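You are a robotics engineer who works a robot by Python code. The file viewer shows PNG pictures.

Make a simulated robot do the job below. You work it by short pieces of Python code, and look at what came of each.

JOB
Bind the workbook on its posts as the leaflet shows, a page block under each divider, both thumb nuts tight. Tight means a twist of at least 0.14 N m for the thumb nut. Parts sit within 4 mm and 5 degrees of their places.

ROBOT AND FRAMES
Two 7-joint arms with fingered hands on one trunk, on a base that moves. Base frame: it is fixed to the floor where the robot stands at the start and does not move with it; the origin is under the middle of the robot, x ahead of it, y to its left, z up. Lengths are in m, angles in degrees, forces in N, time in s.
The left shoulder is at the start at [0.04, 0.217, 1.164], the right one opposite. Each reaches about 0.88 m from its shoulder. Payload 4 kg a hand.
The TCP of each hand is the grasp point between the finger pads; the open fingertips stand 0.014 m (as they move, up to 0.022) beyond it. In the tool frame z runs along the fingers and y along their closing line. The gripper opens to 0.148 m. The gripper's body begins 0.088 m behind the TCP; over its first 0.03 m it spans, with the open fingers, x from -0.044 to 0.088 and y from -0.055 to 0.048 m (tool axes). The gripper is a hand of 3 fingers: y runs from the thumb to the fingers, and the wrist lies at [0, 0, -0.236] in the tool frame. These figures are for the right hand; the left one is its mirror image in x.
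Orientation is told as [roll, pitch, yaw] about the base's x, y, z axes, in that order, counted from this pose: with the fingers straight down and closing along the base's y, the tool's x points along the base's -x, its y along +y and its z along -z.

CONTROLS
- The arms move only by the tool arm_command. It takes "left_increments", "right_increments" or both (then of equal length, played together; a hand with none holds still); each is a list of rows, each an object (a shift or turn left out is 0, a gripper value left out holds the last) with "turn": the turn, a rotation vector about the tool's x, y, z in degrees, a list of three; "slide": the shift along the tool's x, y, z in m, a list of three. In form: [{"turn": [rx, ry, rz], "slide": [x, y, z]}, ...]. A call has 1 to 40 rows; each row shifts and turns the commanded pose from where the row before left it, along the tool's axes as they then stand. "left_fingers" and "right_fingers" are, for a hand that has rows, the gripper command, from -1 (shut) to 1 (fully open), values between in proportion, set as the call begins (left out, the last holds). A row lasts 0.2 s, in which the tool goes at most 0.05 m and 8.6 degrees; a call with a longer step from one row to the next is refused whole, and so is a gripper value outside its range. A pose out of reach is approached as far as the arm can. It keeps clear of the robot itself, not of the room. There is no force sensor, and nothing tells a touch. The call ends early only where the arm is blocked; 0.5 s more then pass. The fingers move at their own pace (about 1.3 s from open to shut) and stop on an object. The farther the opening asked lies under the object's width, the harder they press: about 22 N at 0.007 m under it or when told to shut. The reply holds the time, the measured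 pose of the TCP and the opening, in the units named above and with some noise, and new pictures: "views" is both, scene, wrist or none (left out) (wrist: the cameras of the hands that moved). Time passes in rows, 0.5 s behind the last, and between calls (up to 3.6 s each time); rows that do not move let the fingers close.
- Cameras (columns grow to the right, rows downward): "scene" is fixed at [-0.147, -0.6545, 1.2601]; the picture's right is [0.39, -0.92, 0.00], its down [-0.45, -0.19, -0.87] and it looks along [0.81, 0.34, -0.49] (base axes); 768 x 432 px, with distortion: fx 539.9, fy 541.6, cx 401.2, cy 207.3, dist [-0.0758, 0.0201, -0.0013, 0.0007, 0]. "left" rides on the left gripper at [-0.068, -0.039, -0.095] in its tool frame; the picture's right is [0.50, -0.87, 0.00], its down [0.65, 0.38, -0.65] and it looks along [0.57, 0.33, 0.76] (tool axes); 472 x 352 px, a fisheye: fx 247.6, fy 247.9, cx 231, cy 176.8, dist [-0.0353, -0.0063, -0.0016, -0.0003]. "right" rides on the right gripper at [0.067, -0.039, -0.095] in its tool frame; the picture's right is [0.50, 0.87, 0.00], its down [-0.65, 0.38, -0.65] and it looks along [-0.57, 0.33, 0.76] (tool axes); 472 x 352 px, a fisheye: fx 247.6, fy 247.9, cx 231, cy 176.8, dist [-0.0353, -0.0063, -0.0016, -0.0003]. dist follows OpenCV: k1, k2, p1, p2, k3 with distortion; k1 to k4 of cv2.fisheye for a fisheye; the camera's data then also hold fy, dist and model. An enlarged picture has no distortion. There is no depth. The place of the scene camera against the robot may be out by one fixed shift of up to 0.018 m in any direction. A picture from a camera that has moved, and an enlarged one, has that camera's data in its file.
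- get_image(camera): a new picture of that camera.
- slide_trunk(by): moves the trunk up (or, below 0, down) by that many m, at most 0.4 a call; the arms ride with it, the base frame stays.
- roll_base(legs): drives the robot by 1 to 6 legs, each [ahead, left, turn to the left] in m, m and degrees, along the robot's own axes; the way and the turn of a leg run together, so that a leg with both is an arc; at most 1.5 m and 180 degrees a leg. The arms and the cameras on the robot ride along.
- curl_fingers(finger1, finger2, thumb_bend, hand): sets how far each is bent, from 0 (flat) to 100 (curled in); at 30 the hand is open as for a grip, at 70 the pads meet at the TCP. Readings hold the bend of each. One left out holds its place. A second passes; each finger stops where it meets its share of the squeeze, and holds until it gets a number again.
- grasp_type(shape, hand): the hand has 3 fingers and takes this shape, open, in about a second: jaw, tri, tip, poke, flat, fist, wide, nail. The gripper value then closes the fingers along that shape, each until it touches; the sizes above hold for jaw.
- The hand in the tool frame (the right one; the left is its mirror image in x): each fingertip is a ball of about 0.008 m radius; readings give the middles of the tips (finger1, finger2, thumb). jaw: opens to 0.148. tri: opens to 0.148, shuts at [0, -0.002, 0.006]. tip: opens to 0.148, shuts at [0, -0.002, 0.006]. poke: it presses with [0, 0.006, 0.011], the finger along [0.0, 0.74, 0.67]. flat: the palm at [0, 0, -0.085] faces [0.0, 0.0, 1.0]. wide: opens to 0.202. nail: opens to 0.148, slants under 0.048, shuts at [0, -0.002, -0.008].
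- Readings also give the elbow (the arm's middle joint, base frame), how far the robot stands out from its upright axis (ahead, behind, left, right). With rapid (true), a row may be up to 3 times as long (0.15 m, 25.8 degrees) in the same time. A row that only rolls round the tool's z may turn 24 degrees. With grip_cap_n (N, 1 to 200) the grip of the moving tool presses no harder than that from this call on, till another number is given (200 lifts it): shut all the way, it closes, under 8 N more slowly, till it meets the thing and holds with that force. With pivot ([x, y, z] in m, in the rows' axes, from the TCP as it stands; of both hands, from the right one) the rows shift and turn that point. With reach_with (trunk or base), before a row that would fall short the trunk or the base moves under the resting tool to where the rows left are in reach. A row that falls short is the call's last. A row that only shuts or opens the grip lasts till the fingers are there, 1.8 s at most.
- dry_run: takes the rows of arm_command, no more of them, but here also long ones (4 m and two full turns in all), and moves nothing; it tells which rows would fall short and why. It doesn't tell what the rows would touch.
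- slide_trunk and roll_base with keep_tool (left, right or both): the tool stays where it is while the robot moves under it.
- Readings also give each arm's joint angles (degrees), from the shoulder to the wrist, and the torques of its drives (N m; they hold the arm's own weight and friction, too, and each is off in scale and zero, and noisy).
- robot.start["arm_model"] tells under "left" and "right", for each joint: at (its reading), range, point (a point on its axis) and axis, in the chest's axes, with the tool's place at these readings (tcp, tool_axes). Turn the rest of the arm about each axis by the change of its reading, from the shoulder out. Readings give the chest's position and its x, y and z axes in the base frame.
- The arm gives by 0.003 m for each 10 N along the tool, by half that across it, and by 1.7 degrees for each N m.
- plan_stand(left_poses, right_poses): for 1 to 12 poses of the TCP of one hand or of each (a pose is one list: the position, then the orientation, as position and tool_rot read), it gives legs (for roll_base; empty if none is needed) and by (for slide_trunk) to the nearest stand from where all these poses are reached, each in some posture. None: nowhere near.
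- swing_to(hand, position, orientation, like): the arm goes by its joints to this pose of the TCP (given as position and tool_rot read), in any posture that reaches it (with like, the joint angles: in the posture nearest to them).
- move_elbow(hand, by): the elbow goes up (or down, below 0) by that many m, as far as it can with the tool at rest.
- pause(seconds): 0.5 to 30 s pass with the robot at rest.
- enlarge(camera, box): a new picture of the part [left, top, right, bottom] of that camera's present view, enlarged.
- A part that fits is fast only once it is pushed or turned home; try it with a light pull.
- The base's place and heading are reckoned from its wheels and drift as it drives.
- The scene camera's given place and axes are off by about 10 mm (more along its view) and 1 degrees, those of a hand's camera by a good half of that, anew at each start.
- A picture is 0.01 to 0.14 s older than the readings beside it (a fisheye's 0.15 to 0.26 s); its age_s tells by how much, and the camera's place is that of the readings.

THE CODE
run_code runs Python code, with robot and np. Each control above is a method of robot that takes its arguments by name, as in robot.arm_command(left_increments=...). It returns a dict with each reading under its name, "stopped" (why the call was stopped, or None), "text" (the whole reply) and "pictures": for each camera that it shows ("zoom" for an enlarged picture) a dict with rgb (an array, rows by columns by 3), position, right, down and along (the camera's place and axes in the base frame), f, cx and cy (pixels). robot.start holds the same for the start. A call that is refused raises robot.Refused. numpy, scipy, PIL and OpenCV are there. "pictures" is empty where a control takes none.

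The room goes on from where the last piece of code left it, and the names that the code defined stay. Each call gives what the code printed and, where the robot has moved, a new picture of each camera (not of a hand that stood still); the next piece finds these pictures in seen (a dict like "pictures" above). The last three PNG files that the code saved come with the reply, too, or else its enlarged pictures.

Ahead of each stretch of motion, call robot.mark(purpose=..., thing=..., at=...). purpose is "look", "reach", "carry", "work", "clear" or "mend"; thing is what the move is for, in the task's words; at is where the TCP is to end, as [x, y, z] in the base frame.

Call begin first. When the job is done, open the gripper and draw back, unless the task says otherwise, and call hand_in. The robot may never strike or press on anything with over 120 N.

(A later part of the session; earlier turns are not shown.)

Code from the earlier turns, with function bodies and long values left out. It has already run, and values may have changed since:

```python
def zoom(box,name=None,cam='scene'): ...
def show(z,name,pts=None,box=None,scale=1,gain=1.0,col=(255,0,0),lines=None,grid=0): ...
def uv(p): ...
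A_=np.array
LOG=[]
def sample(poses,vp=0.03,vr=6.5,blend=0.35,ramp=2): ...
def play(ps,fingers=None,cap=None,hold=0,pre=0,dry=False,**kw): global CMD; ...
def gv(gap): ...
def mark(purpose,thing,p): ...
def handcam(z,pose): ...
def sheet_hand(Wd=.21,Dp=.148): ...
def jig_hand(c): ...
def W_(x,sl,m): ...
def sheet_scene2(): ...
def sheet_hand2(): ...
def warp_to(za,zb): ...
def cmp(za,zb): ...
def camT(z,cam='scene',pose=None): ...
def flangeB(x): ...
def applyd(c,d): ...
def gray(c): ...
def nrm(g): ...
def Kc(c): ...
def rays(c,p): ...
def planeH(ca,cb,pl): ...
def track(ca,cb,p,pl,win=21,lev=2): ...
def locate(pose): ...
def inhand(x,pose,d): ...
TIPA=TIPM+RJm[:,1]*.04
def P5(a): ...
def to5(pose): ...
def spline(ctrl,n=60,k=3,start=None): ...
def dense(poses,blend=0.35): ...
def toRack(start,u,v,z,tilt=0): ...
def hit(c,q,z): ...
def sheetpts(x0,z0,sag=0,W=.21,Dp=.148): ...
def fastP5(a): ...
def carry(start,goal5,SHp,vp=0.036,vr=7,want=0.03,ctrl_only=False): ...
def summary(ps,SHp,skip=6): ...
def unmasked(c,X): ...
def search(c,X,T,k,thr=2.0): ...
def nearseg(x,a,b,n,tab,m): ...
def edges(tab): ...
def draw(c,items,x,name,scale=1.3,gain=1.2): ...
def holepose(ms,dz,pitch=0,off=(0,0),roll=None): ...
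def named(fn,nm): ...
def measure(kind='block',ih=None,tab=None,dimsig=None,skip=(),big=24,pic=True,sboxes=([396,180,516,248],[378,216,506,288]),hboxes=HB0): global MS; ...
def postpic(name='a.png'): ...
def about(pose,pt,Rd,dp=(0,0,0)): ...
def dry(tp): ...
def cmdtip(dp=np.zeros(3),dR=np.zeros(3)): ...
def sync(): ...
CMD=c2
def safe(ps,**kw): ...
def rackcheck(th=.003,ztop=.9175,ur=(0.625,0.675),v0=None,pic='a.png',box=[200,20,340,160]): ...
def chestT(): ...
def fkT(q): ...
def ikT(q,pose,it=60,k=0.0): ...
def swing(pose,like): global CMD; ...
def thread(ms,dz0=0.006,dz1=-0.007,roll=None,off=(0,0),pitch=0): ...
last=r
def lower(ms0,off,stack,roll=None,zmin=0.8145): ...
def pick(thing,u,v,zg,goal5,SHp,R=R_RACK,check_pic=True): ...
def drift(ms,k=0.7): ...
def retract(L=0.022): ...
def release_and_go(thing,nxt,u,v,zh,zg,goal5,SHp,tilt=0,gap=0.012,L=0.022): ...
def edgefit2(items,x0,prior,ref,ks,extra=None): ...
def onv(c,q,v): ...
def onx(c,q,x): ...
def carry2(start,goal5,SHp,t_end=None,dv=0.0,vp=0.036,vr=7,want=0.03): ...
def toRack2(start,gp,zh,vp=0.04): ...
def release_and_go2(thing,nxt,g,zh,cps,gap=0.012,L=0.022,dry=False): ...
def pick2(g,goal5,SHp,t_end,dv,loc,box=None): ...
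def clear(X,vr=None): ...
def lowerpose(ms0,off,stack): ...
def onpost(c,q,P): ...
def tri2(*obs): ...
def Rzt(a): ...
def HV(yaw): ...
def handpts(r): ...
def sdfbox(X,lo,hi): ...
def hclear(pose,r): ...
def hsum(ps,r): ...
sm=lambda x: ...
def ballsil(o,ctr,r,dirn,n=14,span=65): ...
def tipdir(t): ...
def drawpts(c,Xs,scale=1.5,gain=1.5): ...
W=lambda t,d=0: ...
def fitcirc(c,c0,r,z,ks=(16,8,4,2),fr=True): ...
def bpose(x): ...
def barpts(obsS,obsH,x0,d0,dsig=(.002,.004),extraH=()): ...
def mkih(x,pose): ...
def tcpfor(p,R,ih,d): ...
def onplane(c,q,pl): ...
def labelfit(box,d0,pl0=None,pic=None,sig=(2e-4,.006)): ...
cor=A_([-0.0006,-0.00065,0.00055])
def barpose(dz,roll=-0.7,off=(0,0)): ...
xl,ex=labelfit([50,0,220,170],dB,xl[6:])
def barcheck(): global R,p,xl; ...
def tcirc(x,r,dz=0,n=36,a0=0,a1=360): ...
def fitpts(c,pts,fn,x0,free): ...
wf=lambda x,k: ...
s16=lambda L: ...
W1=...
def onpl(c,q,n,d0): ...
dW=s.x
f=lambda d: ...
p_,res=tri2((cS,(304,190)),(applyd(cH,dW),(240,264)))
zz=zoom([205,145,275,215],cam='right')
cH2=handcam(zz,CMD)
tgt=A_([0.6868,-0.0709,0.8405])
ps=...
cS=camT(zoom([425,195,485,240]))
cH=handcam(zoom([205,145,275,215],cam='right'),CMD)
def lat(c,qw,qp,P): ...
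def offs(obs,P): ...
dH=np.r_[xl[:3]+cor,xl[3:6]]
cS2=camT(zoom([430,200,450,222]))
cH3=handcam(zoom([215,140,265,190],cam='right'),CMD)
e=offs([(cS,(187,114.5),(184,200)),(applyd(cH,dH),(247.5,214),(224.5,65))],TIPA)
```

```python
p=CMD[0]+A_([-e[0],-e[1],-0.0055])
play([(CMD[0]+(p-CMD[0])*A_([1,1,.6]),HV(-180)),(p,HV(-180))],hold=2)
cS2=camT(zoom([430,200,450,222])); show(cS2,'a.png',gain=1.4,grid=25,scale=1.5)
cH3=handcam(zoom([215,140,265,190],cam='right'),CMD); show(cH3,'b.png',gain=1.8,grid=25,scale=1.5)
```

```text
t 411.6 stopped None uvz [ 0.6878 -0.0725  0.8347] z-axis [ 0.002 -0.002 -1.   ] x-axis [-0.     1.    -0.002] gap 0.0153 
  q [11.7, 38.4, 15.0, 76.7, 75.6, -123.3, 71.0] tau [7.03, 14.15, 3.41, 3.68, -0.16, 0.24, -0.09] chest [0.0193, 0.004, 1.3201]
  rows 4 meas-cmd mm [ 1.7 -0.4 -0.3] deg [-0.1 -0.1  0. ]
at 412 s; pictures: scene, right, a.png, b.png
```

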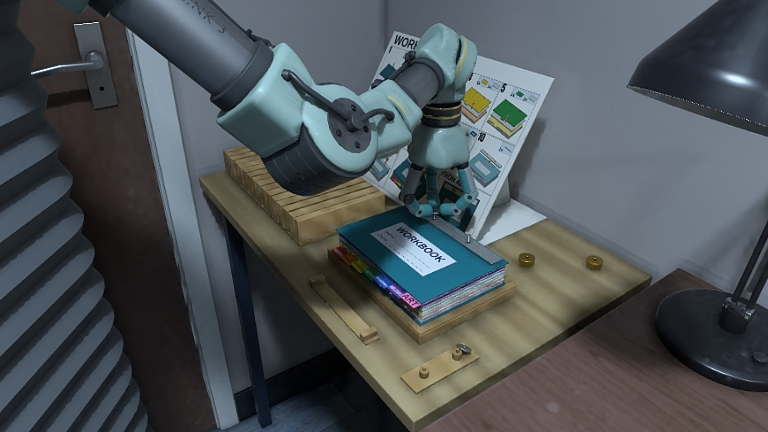

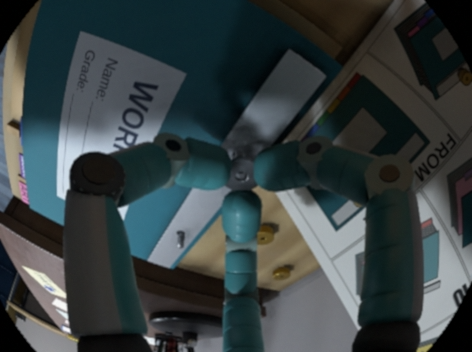

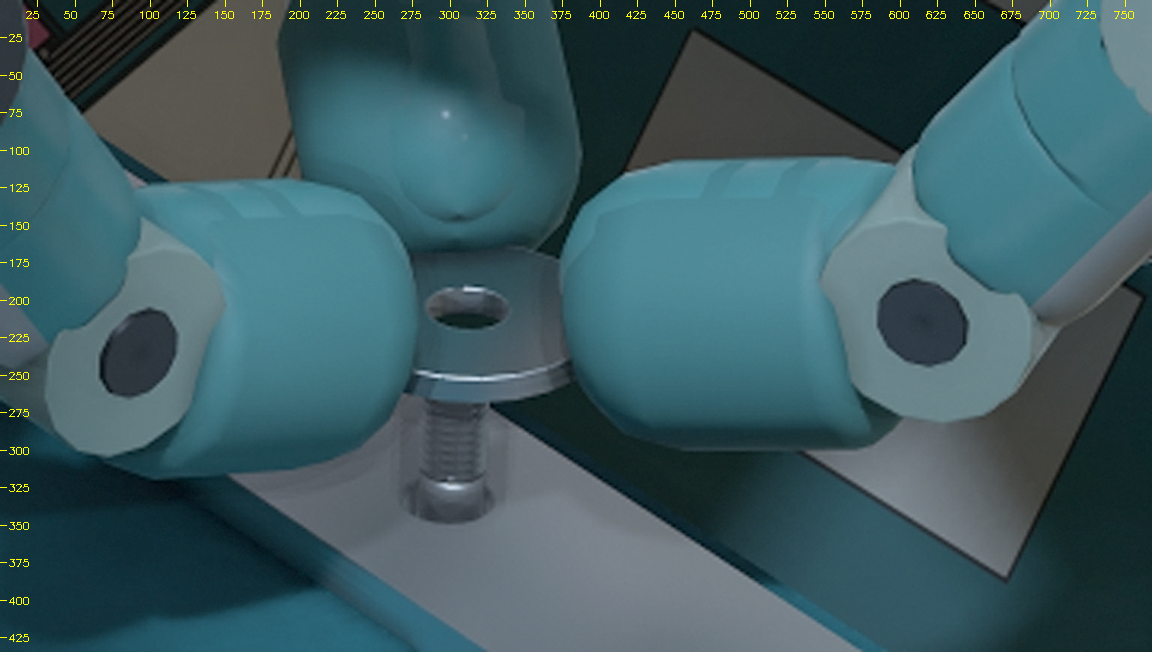

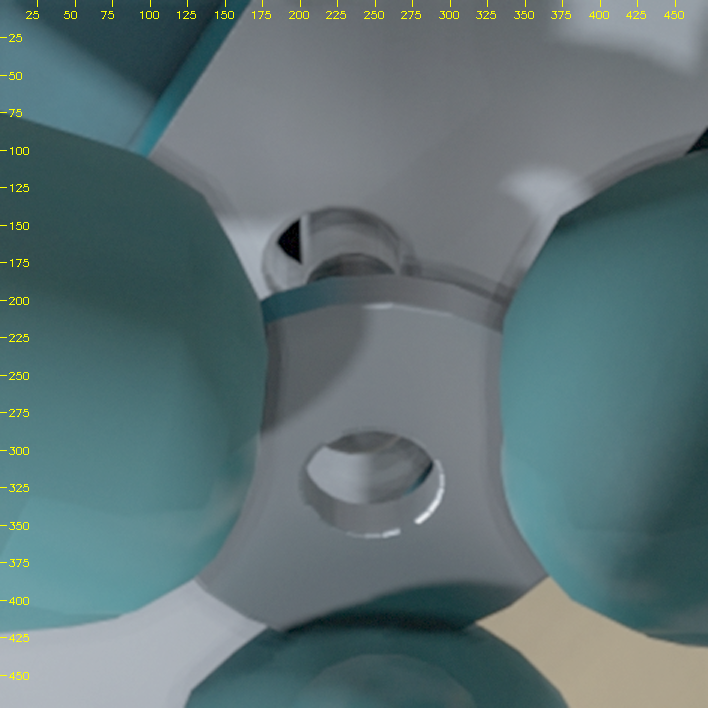

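```python
e=offs([(cS2,(311.5,205),(303,285)),(applyd(cH3,dH),(249,322),(234.5,165))],TIPA)
p=CMD[0]+A_([-e[0],-e[1],0])
play([(p+[0,0,-0.0015],HV(-180)),(p+[0,0,-0.004],HV(-180)),(p+[0,0,-0.007],HV(-180))],hold=2)
cS2=camT(zoom([430,200,450,222])); show(cS2,'a.png',gain=1.4,grid=25,scale=1.5)
cH3=handcam(zoom([215,140,265,190],cam='right'),CMD); show(cH3,'b.png',gain=1.8,grid=25,scale=1.5)
```

```text
0.46 [ 0.76 -0.65] z part 0.8356 z post pt 0.8256
-0.46 [-0.82 -0.58] z part 0.8366 z post pt 0.8188
part - post mm [ 0.58 -0.03]
t 412.6 stopped None uvz [ 0.6847 -0.072   0.8277] z-axis [ 0.002 -0.002 -1.   ] x-axis [-0.     1.    -0.002] gap 0.0154 
  q [11.7, 38.0, 14.6, 75.7, 74.4, -121.7, 69.9] tau [8.31, 13.93, 3.55, 3.69, 0.11, 0.45, -0.09] chest [0.0191, 0.0039, 1.3201]
  rows 5 meas-cmd mm [-0.9  0.1 -0.3] deg [-0.1 -0.1  0. ]
at 413 s; pictures: scene, right, a.png, b.png
```

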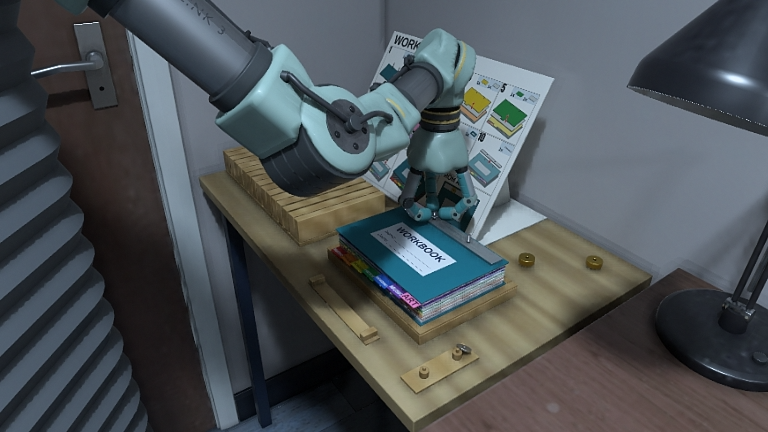

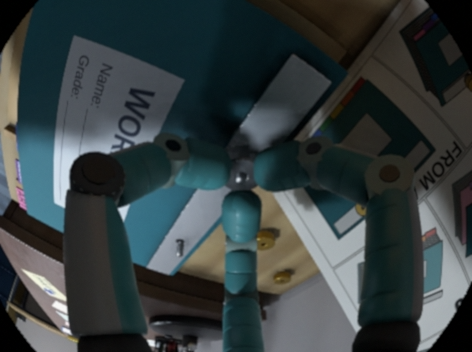

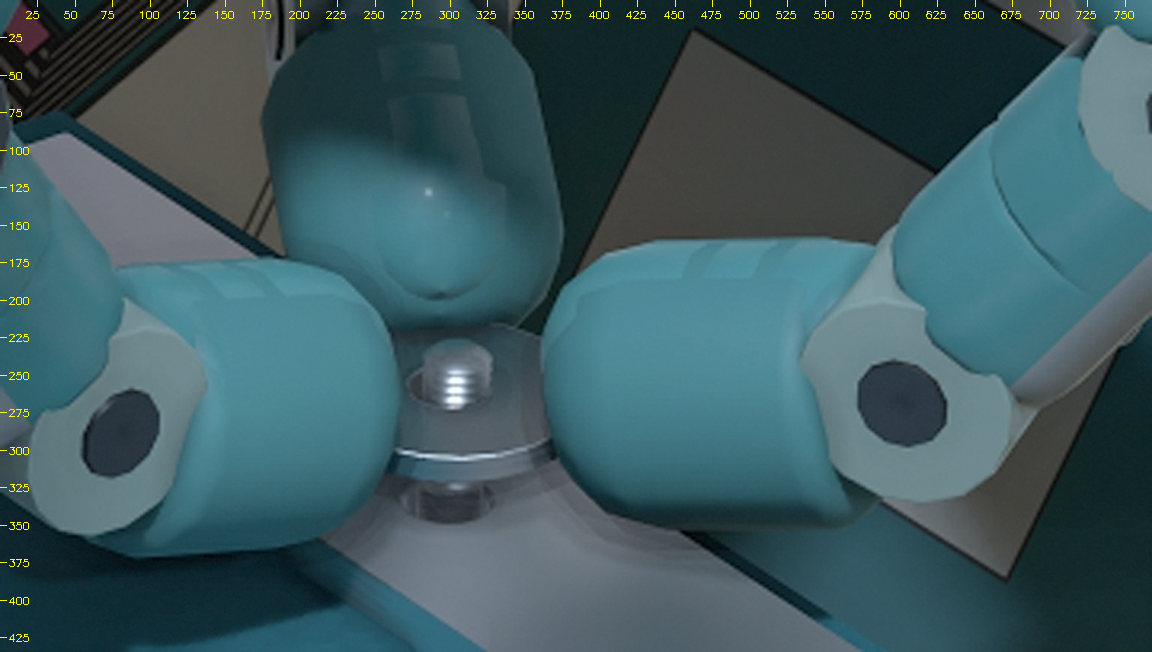

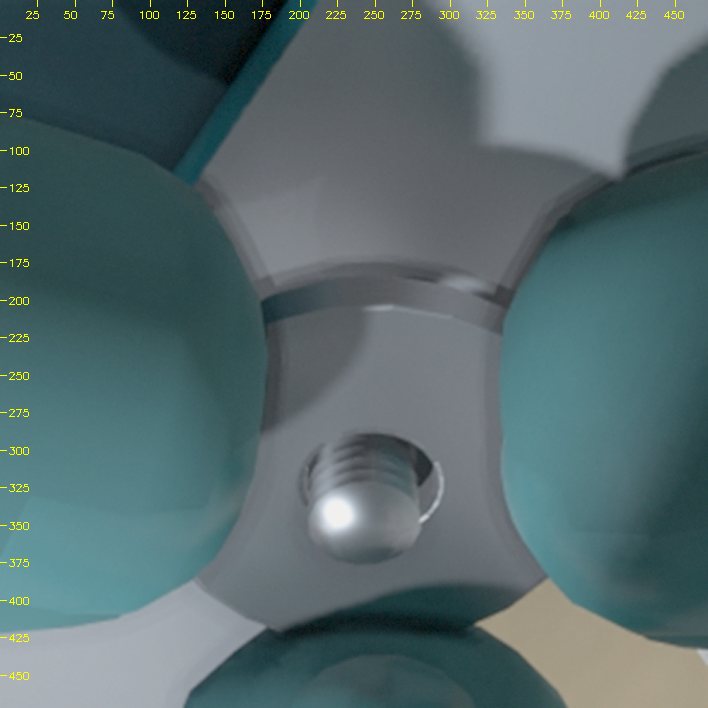

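```python
p=CMD[0]+A_([0.0002,-0.0003,0])
play([(p+[0,0,-0.003],HV(-180)),(p+[0,0,-0.0058],HV(-180))],hold=0)
mark('clear','washer',[0.686,-0.072,0.86])
play([CMD],fingers=gv(0.03),hold=2)
cS2=camT(zoom([430,200,450,222])); show(cS2,'a.png',gain=1.4,grid=25,scale=1.5)
cH3=handcam(zoom([180,110,300,230],cam='right'),CMD); show(cH3,'b.png',gain=1.8,grid=25,scale=1.5)
print(last['right_fingertips'])
```

```text
t 413.4 stopped None uvz [ 0.6864 -0.0732  0.8229] z-axis [ 0.002 -0.002 -1.   ] x-axis [-0.     1.    -0.002] gap 0.0154 
  q [11.7, 37.8, 14.4, 74.9, 73.4, -120.2, 68.7] tau [8.78, 14.46, 3.23, 3.4, -0.05, 0.21, -0.07] chest [0.0193, 0.004, 1.3201]
  rows 2 meas-cmd mm [ 0.6 -0.8  0.7] deg [-0.1 -0.1  0. ]
t 414.9 stopped None uvz [ 0.6863 -0.0732  0.8229] z-axis [ 0.002 -0.002 -1.   ] x-axis [-0.     1.    -0.002] gap 0.0297 
  q [11.7, 37.8, 14.4, 74.9, 73.3, -120.2, 68.7] tau [9.01, 15.13, 3.67, 3.21, 0.03, 0.1, -0.05] chest [0.0192, 0.004, 1.3201]
  rows 3 meas-cmd mm [ 0.5 -0.9  0.7] deg [-0.1 -0.1  0. ]
[[0.0195, 0.0126, -0.0068], [-0.0196, 0.0113, -0.0089], [-0.0003, -0.0231, -0.0082]]
at 415 s; pictures: scene, right, a.png, b.png
```

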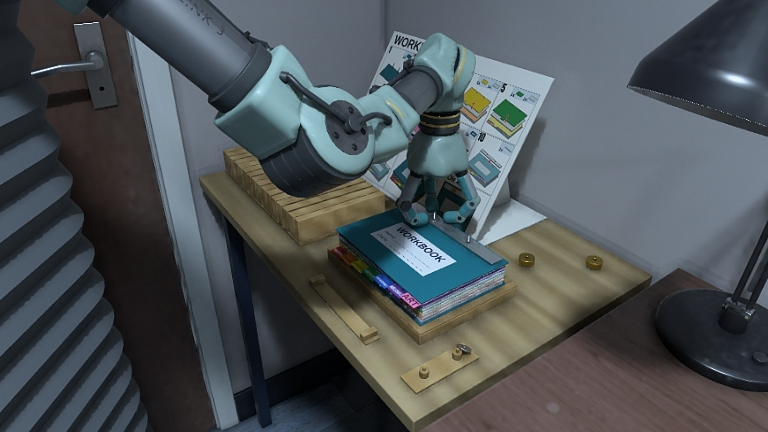

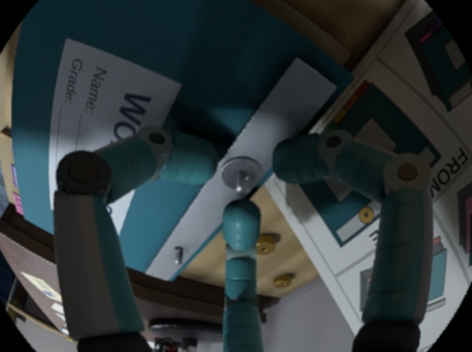

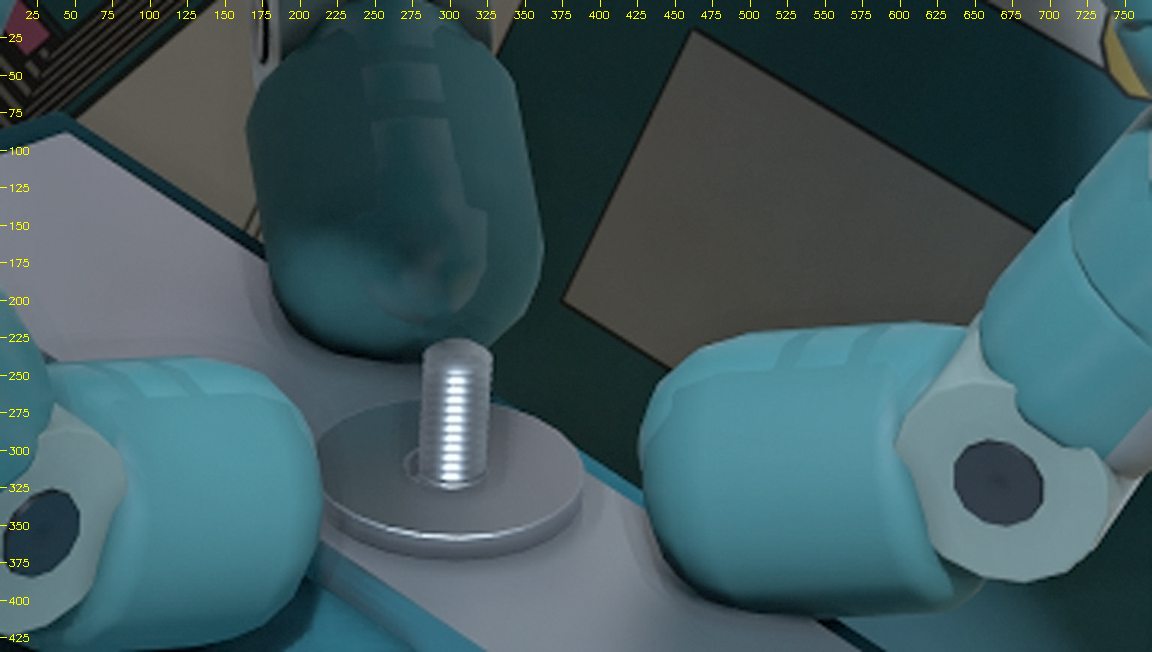

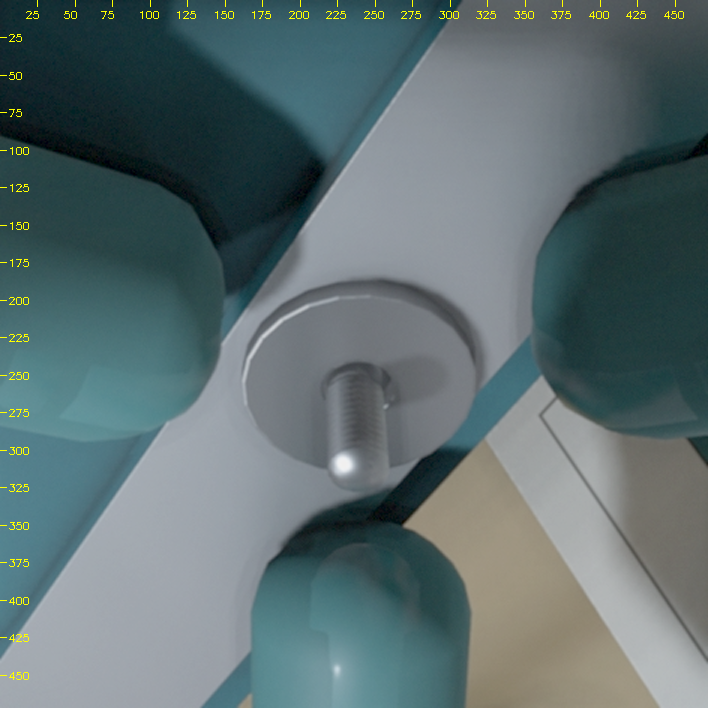

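```python
c0=A_([0.6885,-0.0700,CMD[0][2]-0.001])
def fingerpt(c,q,az,side):
    e=A_([np.cos(np.radians(az)),np.sin(np.radians(az)),0]); n=A_([-e[1],e[0],0])
    X=onpl(c,q,n,n@c0+side); return np.round([(X-c0)@e,X[2]-c0[2]],4)
print('DIP right',fingerpt(cS2,(667,321),-60,-0.008),'left',fingerpt(cS2,(28,355),180,0.008))
cA=camT(zoom([390,150,490,235])); show(cA,'a.png',gain=1.4,grid=25,scale=1.5)
cB=camT(zoom([435,330,495,370])); show(cB,'b.png',gain=1.4,grid=25,scale=1.5)
```

```text
DIP right [0.043  0.0152] left [0.0445 0.0146]
at 415 s; pictures: a.png, b.png
```

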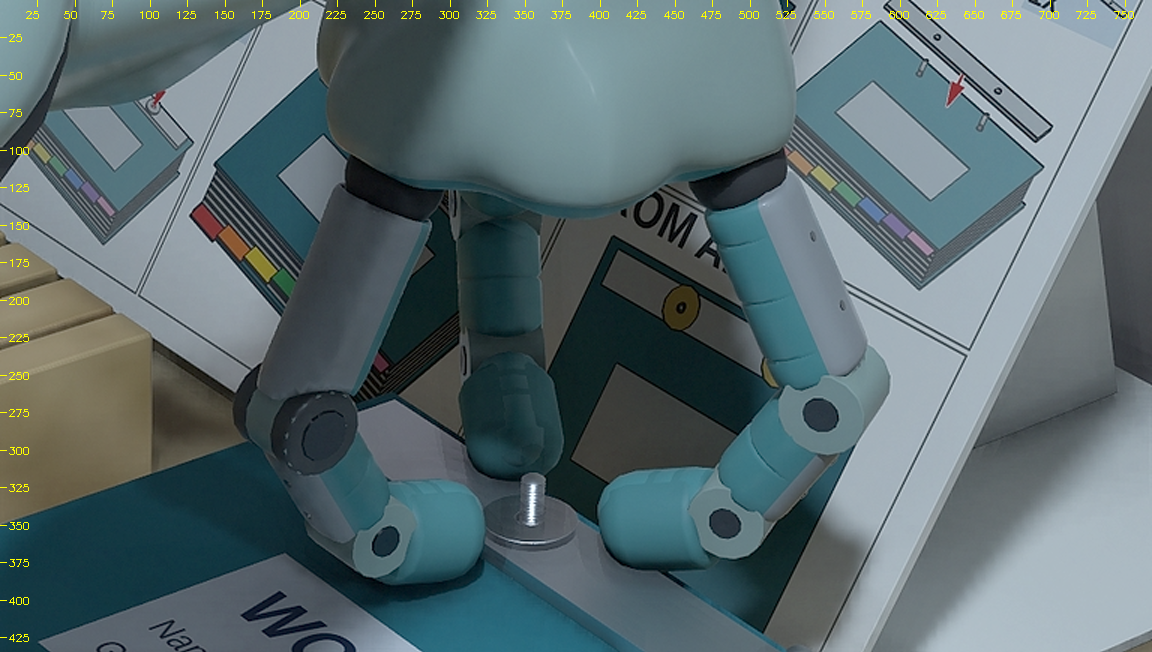

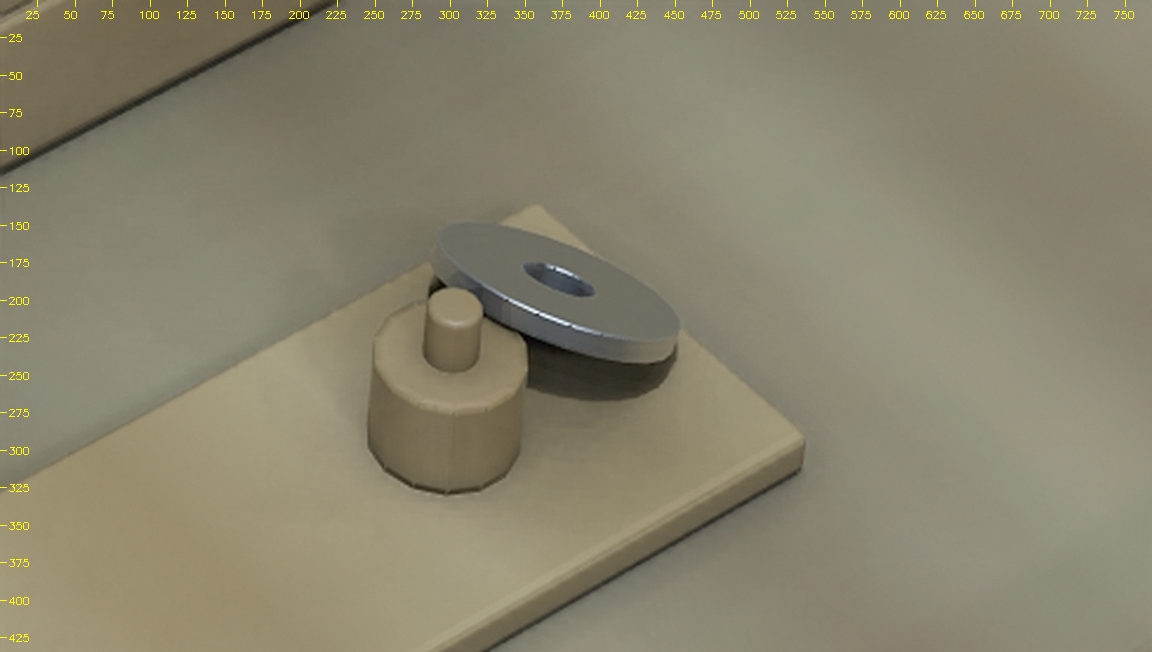

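```python
print('PIP right',fingerpt(cA,(547,276),-60,-0.009),'left',fingerpt(cA,(216,292),180,0.009),'W1',W1)
print('board end',hit(cB,(360,136),0.7625),hit(cB,(537,290),0.7625),'peg',hit(cB,(303,204),0.7765),hit(cB,(301,237),0.7715),'washer',hit(cB,(373,186),0.769))
C2=A_([0.5828,-0.271,0.7626]); off2=A_([0.0031,0.0022,0])
t2=C2-off2
ps=sample([CMD,(CMD[0]+[0,0,0.05],HV(-175)),(A_([t2[0],t2[1],0.875]),HV(-97)),(A_([t2[0],t2[1],0.786]),HV(-93))],vp=0.028,vr=8,blend=0.35)
print(np.round([p[0] for p in ps],3)); hsum(ps,0.024)
mark('reach','washer',t2)
safe(ps,fingers=gv(0.033),hold=3)
cS=camT(zoom([420,320,500,375])); show(cS,'a.png',gain=1.4,grid=25,scale=1.5)
cH=handcam(zoom([170,80,310,220],cam='right'),CMD); show(cH,'b.png',gain=1.6,grid=25,scale=1.5)
print(last['right_fingertips'])
```

```text
PIP right [0.0606 0.0445] left [0.061  0.0433] W1 [ 0.5383 -0.2749  0.7645  0.      0.      0.0099  0.002 ]
board end [ 0.585  -0.2604  0.7625] [ 0.585  -0.2913  0.7625] peg [ 0.5615 -0.2756  0.7765] [ 0.5615 -0.2758  0.7715] washer [ 0.5757 -0.2725  0.769 ]
[[ 0.686 -0.072  0.831]
 [ 0.686 -0.072  0.85 ]
 [ 0.679 -0.085  0.866]
 [ 0.669 -0.104  0.871]
 [ 0.659 -0.123  0.873]
 [ 0.648 -0.143  0.873]
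 [ 0.638 -0.164  0.873]
 [ 0.627 -0.184  0.874]
 [ 0.616 -0.204  0.874]
 [ 0.606 -0.224  0.873]
 [ 0.595 -0.243  0.871]
 [ 0.585 -0.263  0.863]
 [ 0.58  -0.273  0.841]
 [ 0.58  -0.273  0.813]
 [ 0.58  -0.273  0.795]
 [ 0.58  -0.273  0.786]]
16 {'table': 0.008, 'jig': 0.017, 'book': -0.004, 'tabs': 0.015, 'leaf': 0.047, 'desk': 0.032} wr-sh 0.472..0.549
t 418.8 stopped None uvz [ 0.5791 -0.2736  0.7862] z-axis [ 0.002  0.002 -1.   ] x-axis [-0.999  0.054 -0.002] gap 0.0315 
  q [-19.2, 30.3, 46.2, 87.6, 73.4, -116.2, -39.8] tau [-1.63, 14.2, 4.24, 3.86, 0.01, 0.14, -0.11] chest [0.0184, 0.0032, 1.3188]
  rows 19 meas-cmd mm [-0.6 -0.4  0.2] deg [ 0.09 -0.11 -0.1 ]
[[0.0225, 0.0119, -0.0082], [-0.0207, 0.0118, -0.0085], [0.0004, -0.0249, -0.0077]]
at 419 s; pictures: scene, right, a.png, b.png
```

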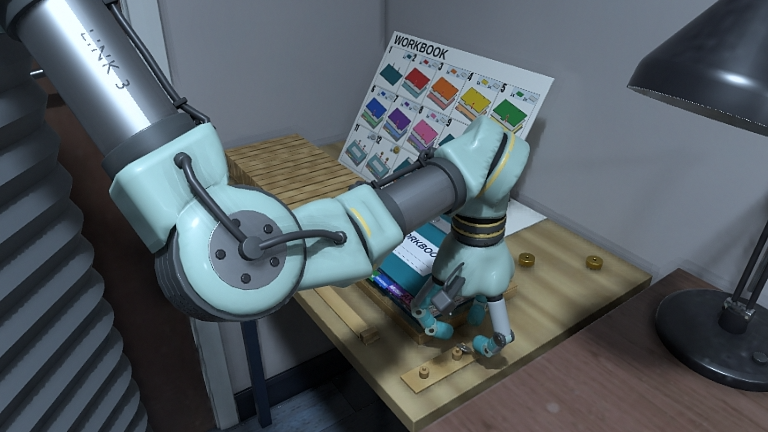

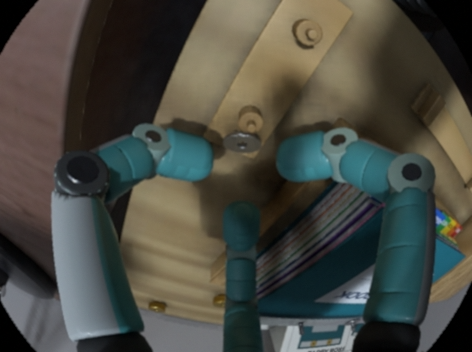

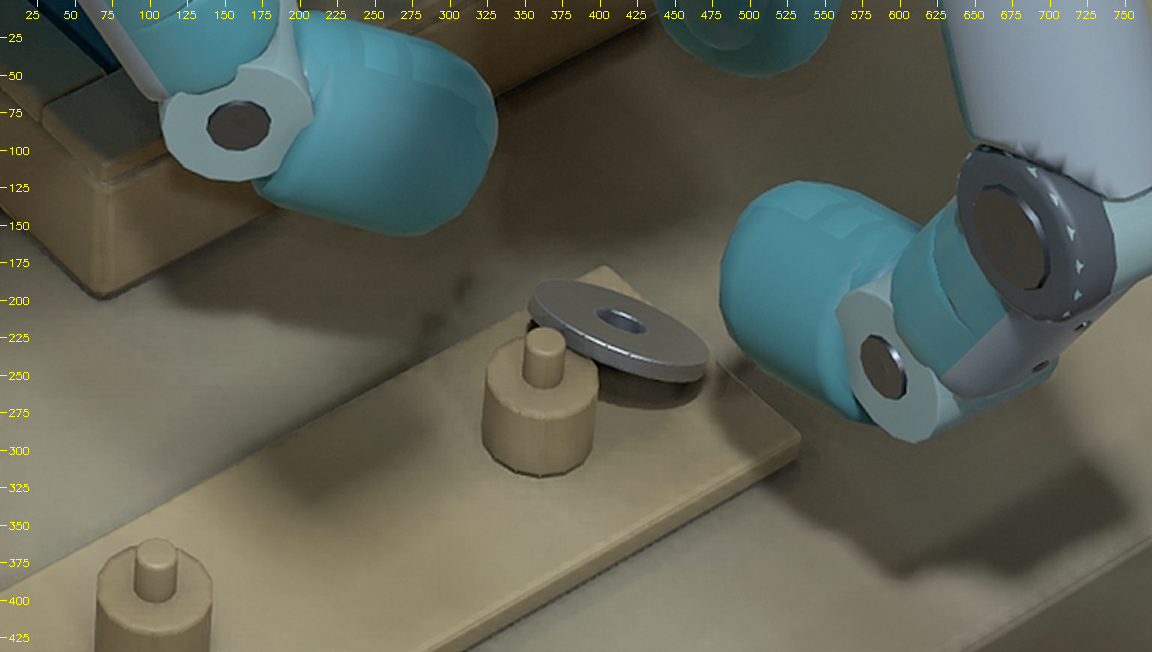

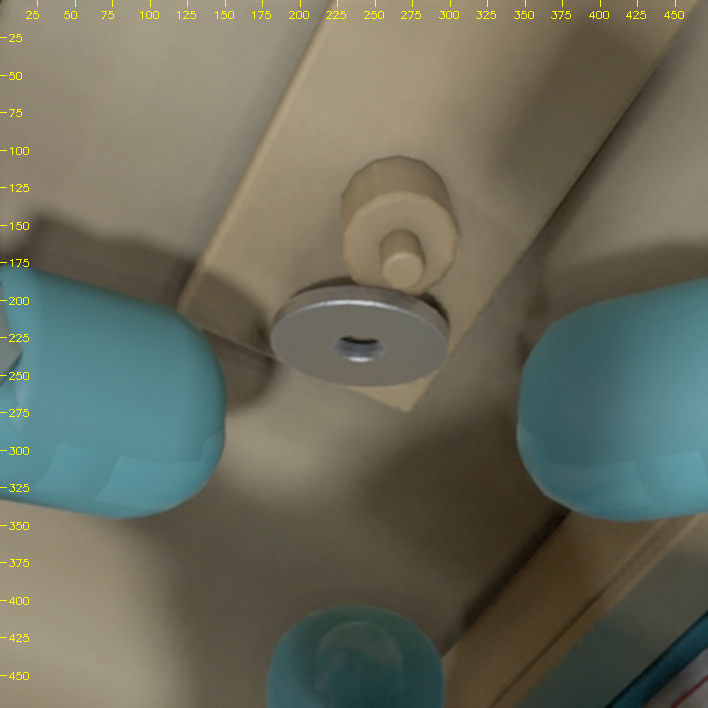

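```python
kn=[((269,180),(0.5615,-0.2756,0.7765)),((273,274),(0.585,-0.2604,0.7625)),((240,232),(0.5758,-0.2725,0.769))]
ds=[]
for q,X in kn:
    h=hit(cH,q,X[2]); ds.append(A_(X)-h); print(np.round(1000*ds[-1],2))
dd=np.mean(ds,0)
GW=A_([-0.0001,-0.0018,0])   # grip centre in the camera's tool frame
ctr=CMD[0]+CMD[1]@GW+dd; print('centre',ctr,'want',C2)
print('jig corner',hit(cS,(68,120),0.779),hit(cS,(68,198),0.760))
# DIP hubs from the scene picture
for q,az,s in (((160,84),147,0.008),((589,244),267,-0.008)):
    X=hit(cS,q,CMD[0][2]+0.014); e=A_([np.cos(np.radians(az)),np.sin(np.radians(az)),0]); n=A_([-e[1],e[0],0]); print(X, 'radial',(X-ctr)@e,'side',(X-ctr)@n)
```

```text
[1.61 4.41 0.  ]
[1.52 3.85 0.  ]
[1.49 4.19 0.  ]
centre [ 0.5812 -0.2708  0.786 ] want [ 0.5828 -0.271   0.7626]
jig corner [ 0.5363 -0.2318  0.779 ] [ 0.5382 -0.2304  0.76  ]
[ 0.5385 -0.2514  0.8   ] radial 0.0464342664203935 side 0.00697023497601279
[ 0.5694 -0.3153  0.8   ] radial 0.045005393620255574 side -0.009518884444056276
at 419 s; pictures: none, as the robot has not moved
```

```python
p=CMD[0]+A_([0.0014,-0.0001,0])
ps=[(A_([p[0],p[1],z]),HV(-93)) for z in (0.781,0.773,0.767,0.7640,0.7627)]
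play(ps,hold=1)
cS=camT(zoom([430,325,500,372])); show(cS,'a.png',gain=1.4,grid=25,scale=1.5)
cH=handcam(zoom([170,100,310,240],cam='right'),CMD); show(cH,'b.png',gain=1.6,grid=25,scale=1.5)
print(last['right_fingertips'])
```

```text
t 420.1 stopped None uvz [ 0.5793 -0.2735  0.7638] z-axis [ 0.002  0.002 -1.   ] x-axis [-0.998  0.056 -0.002] gap 0.0322 
  q [-18.0, 29.8, 44.9, 83.1, 69.4, -110.6, -44.3] tau [-1.63, 13.3, 3.88, 2.84, -0.28, 0.13, -0.14] chest [0.0183, 0.0036, 1.3188]
  rows 6 meas-cmd mm [-1.8 -0.2  1.1] deg [ 0.09 -0.11 -0.2 ]
[[0.0209, 0.013, -0.0078], [-0.0207, 0.0118, -0.0085], [0.0002, -0.025, -0.0073]]
at 420 s; pictures: scene, right, a.png, b.png
```

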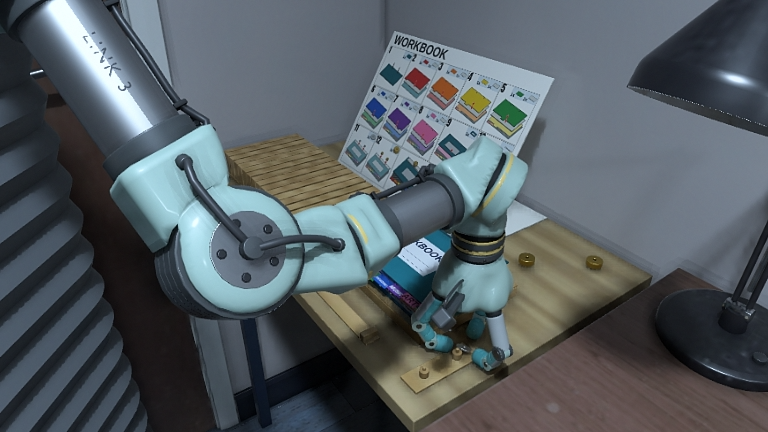

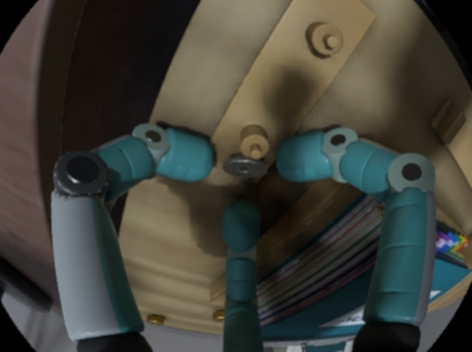

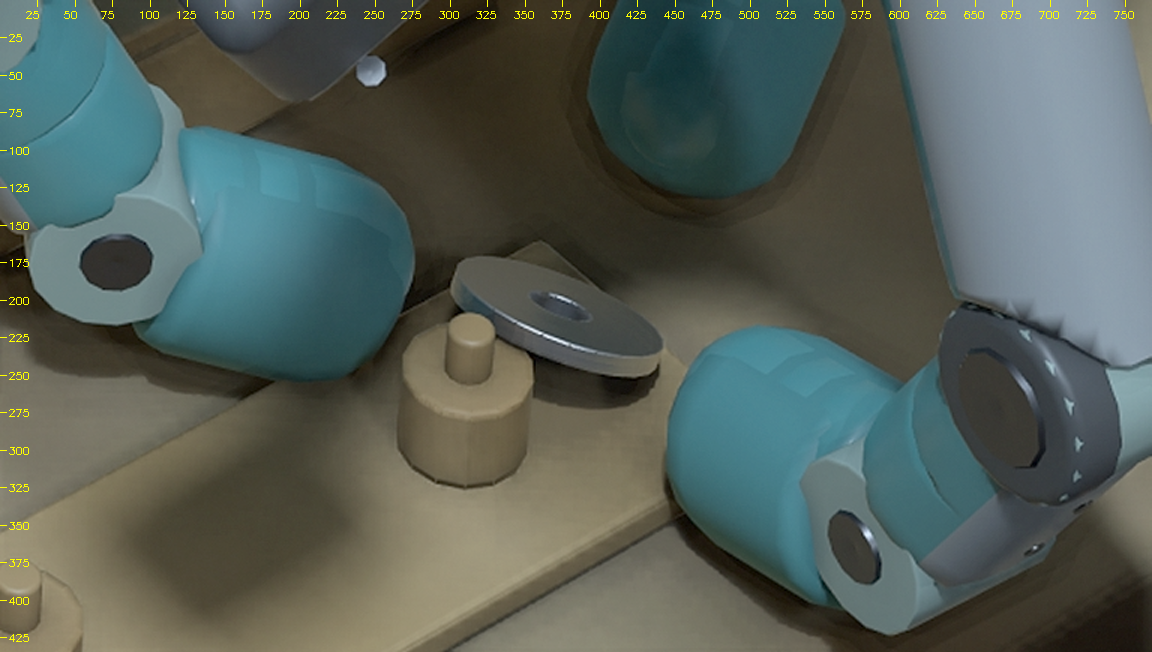

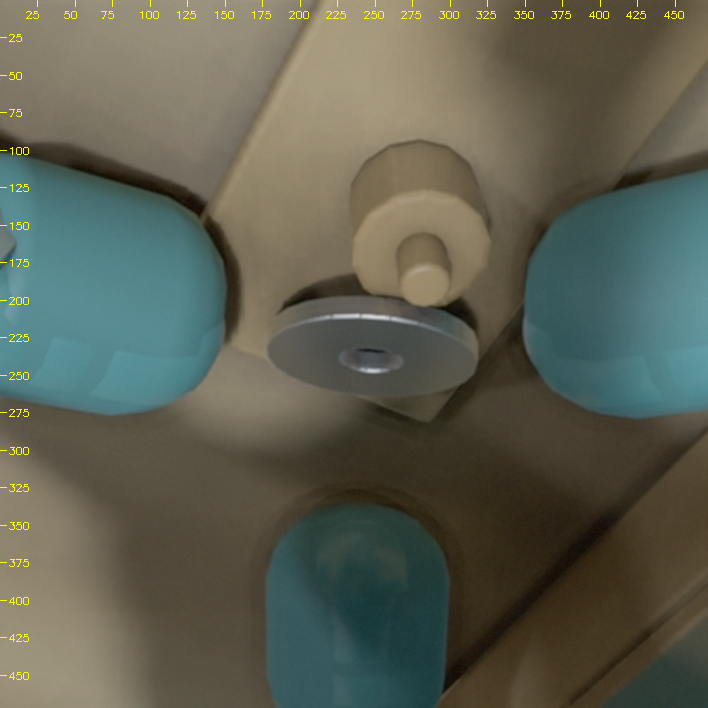

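```python
kn=[((283,190),(0.5615,-0.2756,0.7765)),((286,280),(0.585,-0.2604,0.7625)),((247,240),(0.5758,-0.2725,0.769))]
for dz in (0,0.001):
    ds=[]
    for q,X in kn:
        h=hit(cH,q,X[2]-dz); ds.append((A_(X)-h)[:2])
    dd=np.r_[np.mean(ds,0),dz]; print(np.round(1000*A_(ds),2).tolist(),'centre',CMD[0]+CMD[1]@GW+dd)
for q,az,s in (((78,175),147,0.008),((570,365),267,-0.008)):
    X=hit(cS,q,CMD[0][2]+0.014); print(X)
```

```text
[[1.79, 5.55], [2.01, 4.97], [1.84, 5.36]] centre [ 0.583  -0.2698  0.7627]
[[1.2, 5.11], [1.25, 4.42], [1.13, 4.91]] centre [ 0.5823 -0.2703  0.7637]
[ 0.5404 -0.2509  0.7767]
[ 0.5712 -0.315   0.7767]
at 420 s; pictures: none, as the robot has not moved
```

```python
play([CMD],fingers=gv(0.0225),cap=5,hold=2)
cS=camT(zoom([430,325,500,372])); show(cS,'a.png',gain=1.4,grid=25,scale=1.5)
cH=handcam(zoom([170,100,310,240],cam='right'),CMD); show(cH,'b.png',gain=1.6,grid=25,scale=1.5)
print(last['right_fingertips'])
```

```text
t 421.3 stopped None uvz [ 0.5798 -0.2742  0.7635] z-axis [ 0.002  0.002 -1.   ] x-axis [-0.998  0.056 -0.002] gap 0.0211 
  q [-18.0, 29.7, 44.9, 83.1, 69.3, -110.4, -44.4] tau [-0.74, 14.64, 4.46, 3.43, -0.08, 0.24, -0.13] chest [0.0183, 0.0032, 1.3188]
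  rows 3 meas-cmd mm [-1.3 -0.9  0.8] deg [ 0.09 -0.11 -0.2 ]
[[0.0153, 0.0081, -0.0096], [-0.0138, 0.0084, -0.0102], [0.0, -0.0171, -0.0089]]
at 421 s; pictures: scene, right, a.png, b.png
```

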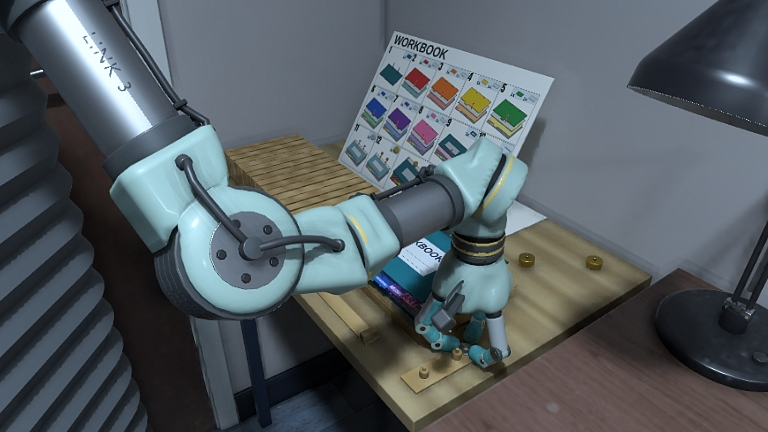

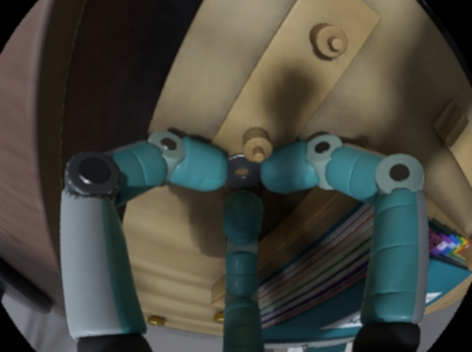

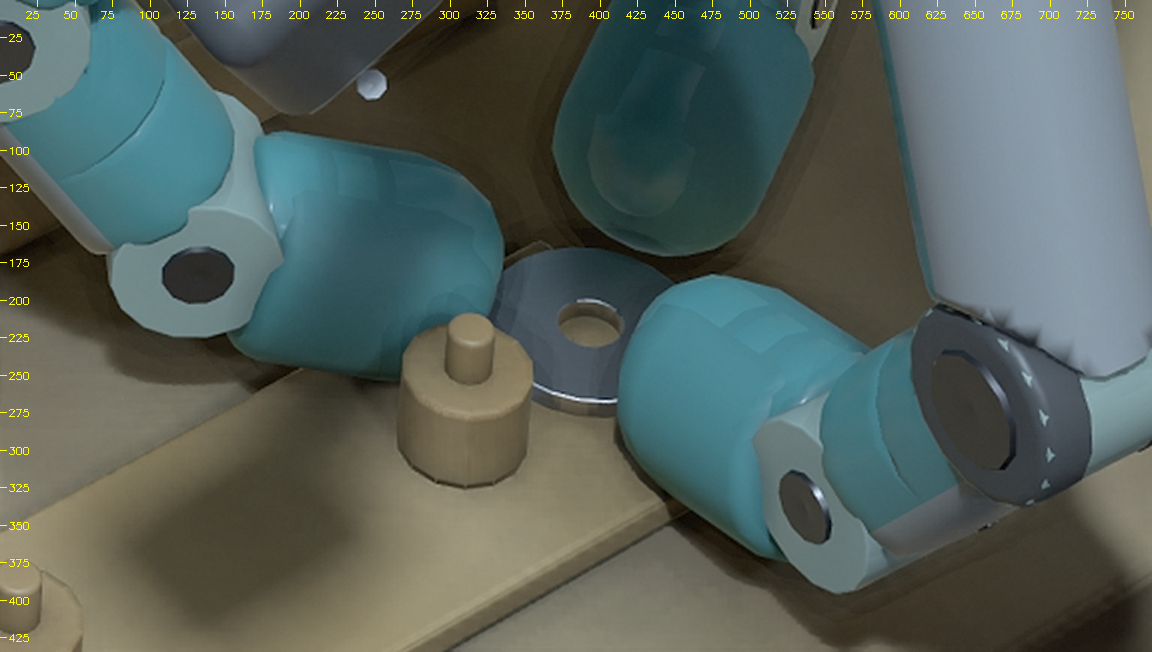

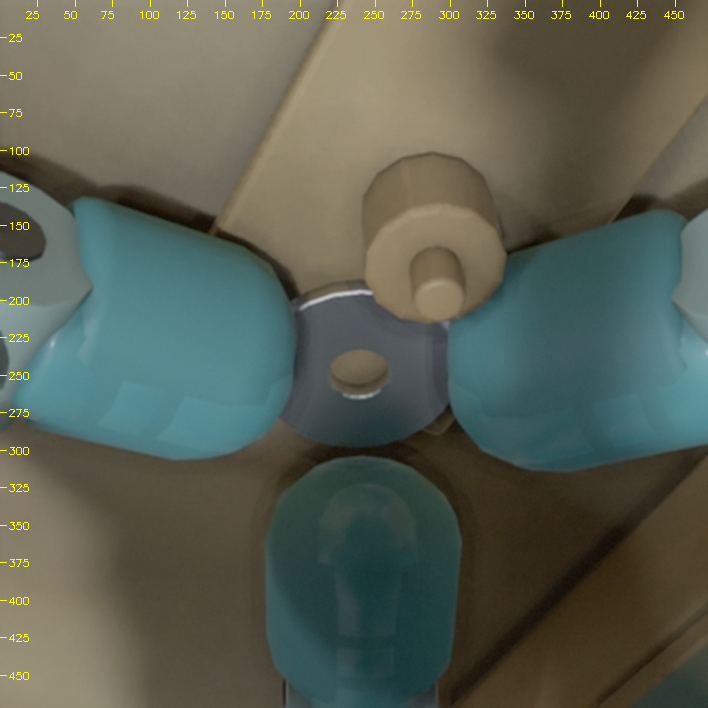

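```python
print(hit(cS,(395,216),0.7645))
for l in LOG[-16:]: print(l['t'],np.round(uv(l['right_position']),4),l['right_finger_gap'],l['right_joint torques'][:4],np.mean([t[2] for t in l['right_fingertips']]).round(4), l['chest position'][2])
```

```text
[ 0.58   -0.2726  0.7645]
392.7 [ 0.6956 -0.1162  0.8295] 0.0416 [8.75, 16.2, 3.12, 3.39] 0.0063 1.3197
397.0 [ 0.5345 -0.2724  0.8507] 0.0414 [-1.79, 13.38, 4.14, 3.33] 0.0061 1.3198
397.9 [ 0.5347 -0.2724  0.8507] 0.1403 [-2.13, 12.96, 4.17, 3.67] 0.007 1.3198
400.5 [ 0.5355 -0.2747  0.7997] 0.0334 [-2.46, 12.95, 3.55, 3.54] -0.0085 1.3196
402.6 [ 0.5348 -0.2737  0.7663] 0.0334 [-1.34, 11.24, 2.86, 4.01] -0.0079 1.3198
403.3 [ 0.5338 -0.2716  0.7636] 0.0333 [-2.29, 11.11, 3.09, 3.01] -0.0079 1.3198
404.9 [ 0.5333 -0.2717  0.7632] 0.0153 [-1.58, 11.21, 3.53, 3.73] -0.0089 1.3198
406.1 [ 0.535  -0.2737  0.7807] 0.0153 [-2.27, 12.47, 3.83, 4.07] -0.0089 1.3198
410.6 [ 0.686  -0.0712  0.8398] 0.0153 [8.02, 14.38, 3.58, 3.94] -0.0089 1.3201
411.6 [ 0.6878 -0.0725  0.8347] 0.0153 [7.03, 14.15, 3.41, 3.68] -0.0089 1.3201
412.6 [ 0.6847 -0.072   0.8277] 0.0154 [8.31, 13.93, 3.55, 3.69] -0.0089 1.3201
413.4 [ 0.6864 -0.0732  0.8229] 0.0154 [8.78, 14.46, 3.23, 3.4] -0.0089 1.3201
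414.9 [ 0.6863 -0.0732  0.8229] 0.0297 [9.01, 15.13, 3.67, 3.21] -0.008 1.3201
418.8 [ 0.5791 -0.2736  0.7862] 0.0315 [-1.63, 14.2, 4.24, 3.86] -0.0081 1.3188
420.1 [ 0.5793 -0.2735  0.7638] 0.0322 [-1.63, 13.3, 3.88, 2.84] -0.0079 1.3188
421.3 [ 0.5798 -0.2742  0.7635] 0.0211 [-0.74, 14.64, 4.46, 3.43] -0.0096 1.3188
at 421 s; pictures: none, as the robot has not moved
```

```python
play([(CMD[0]+[-0.0004,0,-0.0008],HV(-93))],hold=0)
play([CMD],fingers=-1,cap=5,hold=3)
print(last['right_fingertips'])
cS=camT(zoom([430,325,500,372])); show(cS,'a.png',gain=1.4,grid=25,scale=1.5)
cH=handcam(zoom([170,100,310,240],cam='right'),CMD); show(cH,'b.png',gain=1.6,grid=25,scale=1.5)
```

```text
t 422.0 stopped None uvz [ 0.5799 -0.2742  0.7635] z-axis [ 0.002 -0.    -1.   ] x-axis [-0.999  0.054 -0.002] gap 0.022 
  q [-18.0, 29.8, 44.8, 82.9, 69.2, -110.3, -44.5] tau [-0.66, 13.22, 3.23, 2.5, -0.02, 0.1, -0.04] chest [0.0181, 0.0037, 1.3188]
  rows 1 meas-cmd mm [-0.8 -0.9  1.6] deg [-0.01 -0.1  -0.1 ]
t 423.2 stopped None uvz [ 0.5798 -0.2742  0.7637] z-axis [ 0.002 -0.    -1.   ] x-axis [-0.998  0.056 -0.002] gap 0.014 
  q [-18.0, 29.8, 44.8, 83.0, 69.3, -110.4, -44.4] tau [-0.44, 12.83, 2.71, 2.99, -0.11, 0.29, -0.09] chest [0.0185, 0.0033, 1.3209]
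  rows 4 meas-cmd mm [-0.9 -0.9  1.8] deg [-0.01 -0.1  -0.2 ]
[[0.0132, 0.0078, -0.0077], [-0.0118, 0.0068, -0.0079], [0.0002, -0.0159, -0.0076]]
at 423 s; pictures: scene, right, a.png, b.png
```

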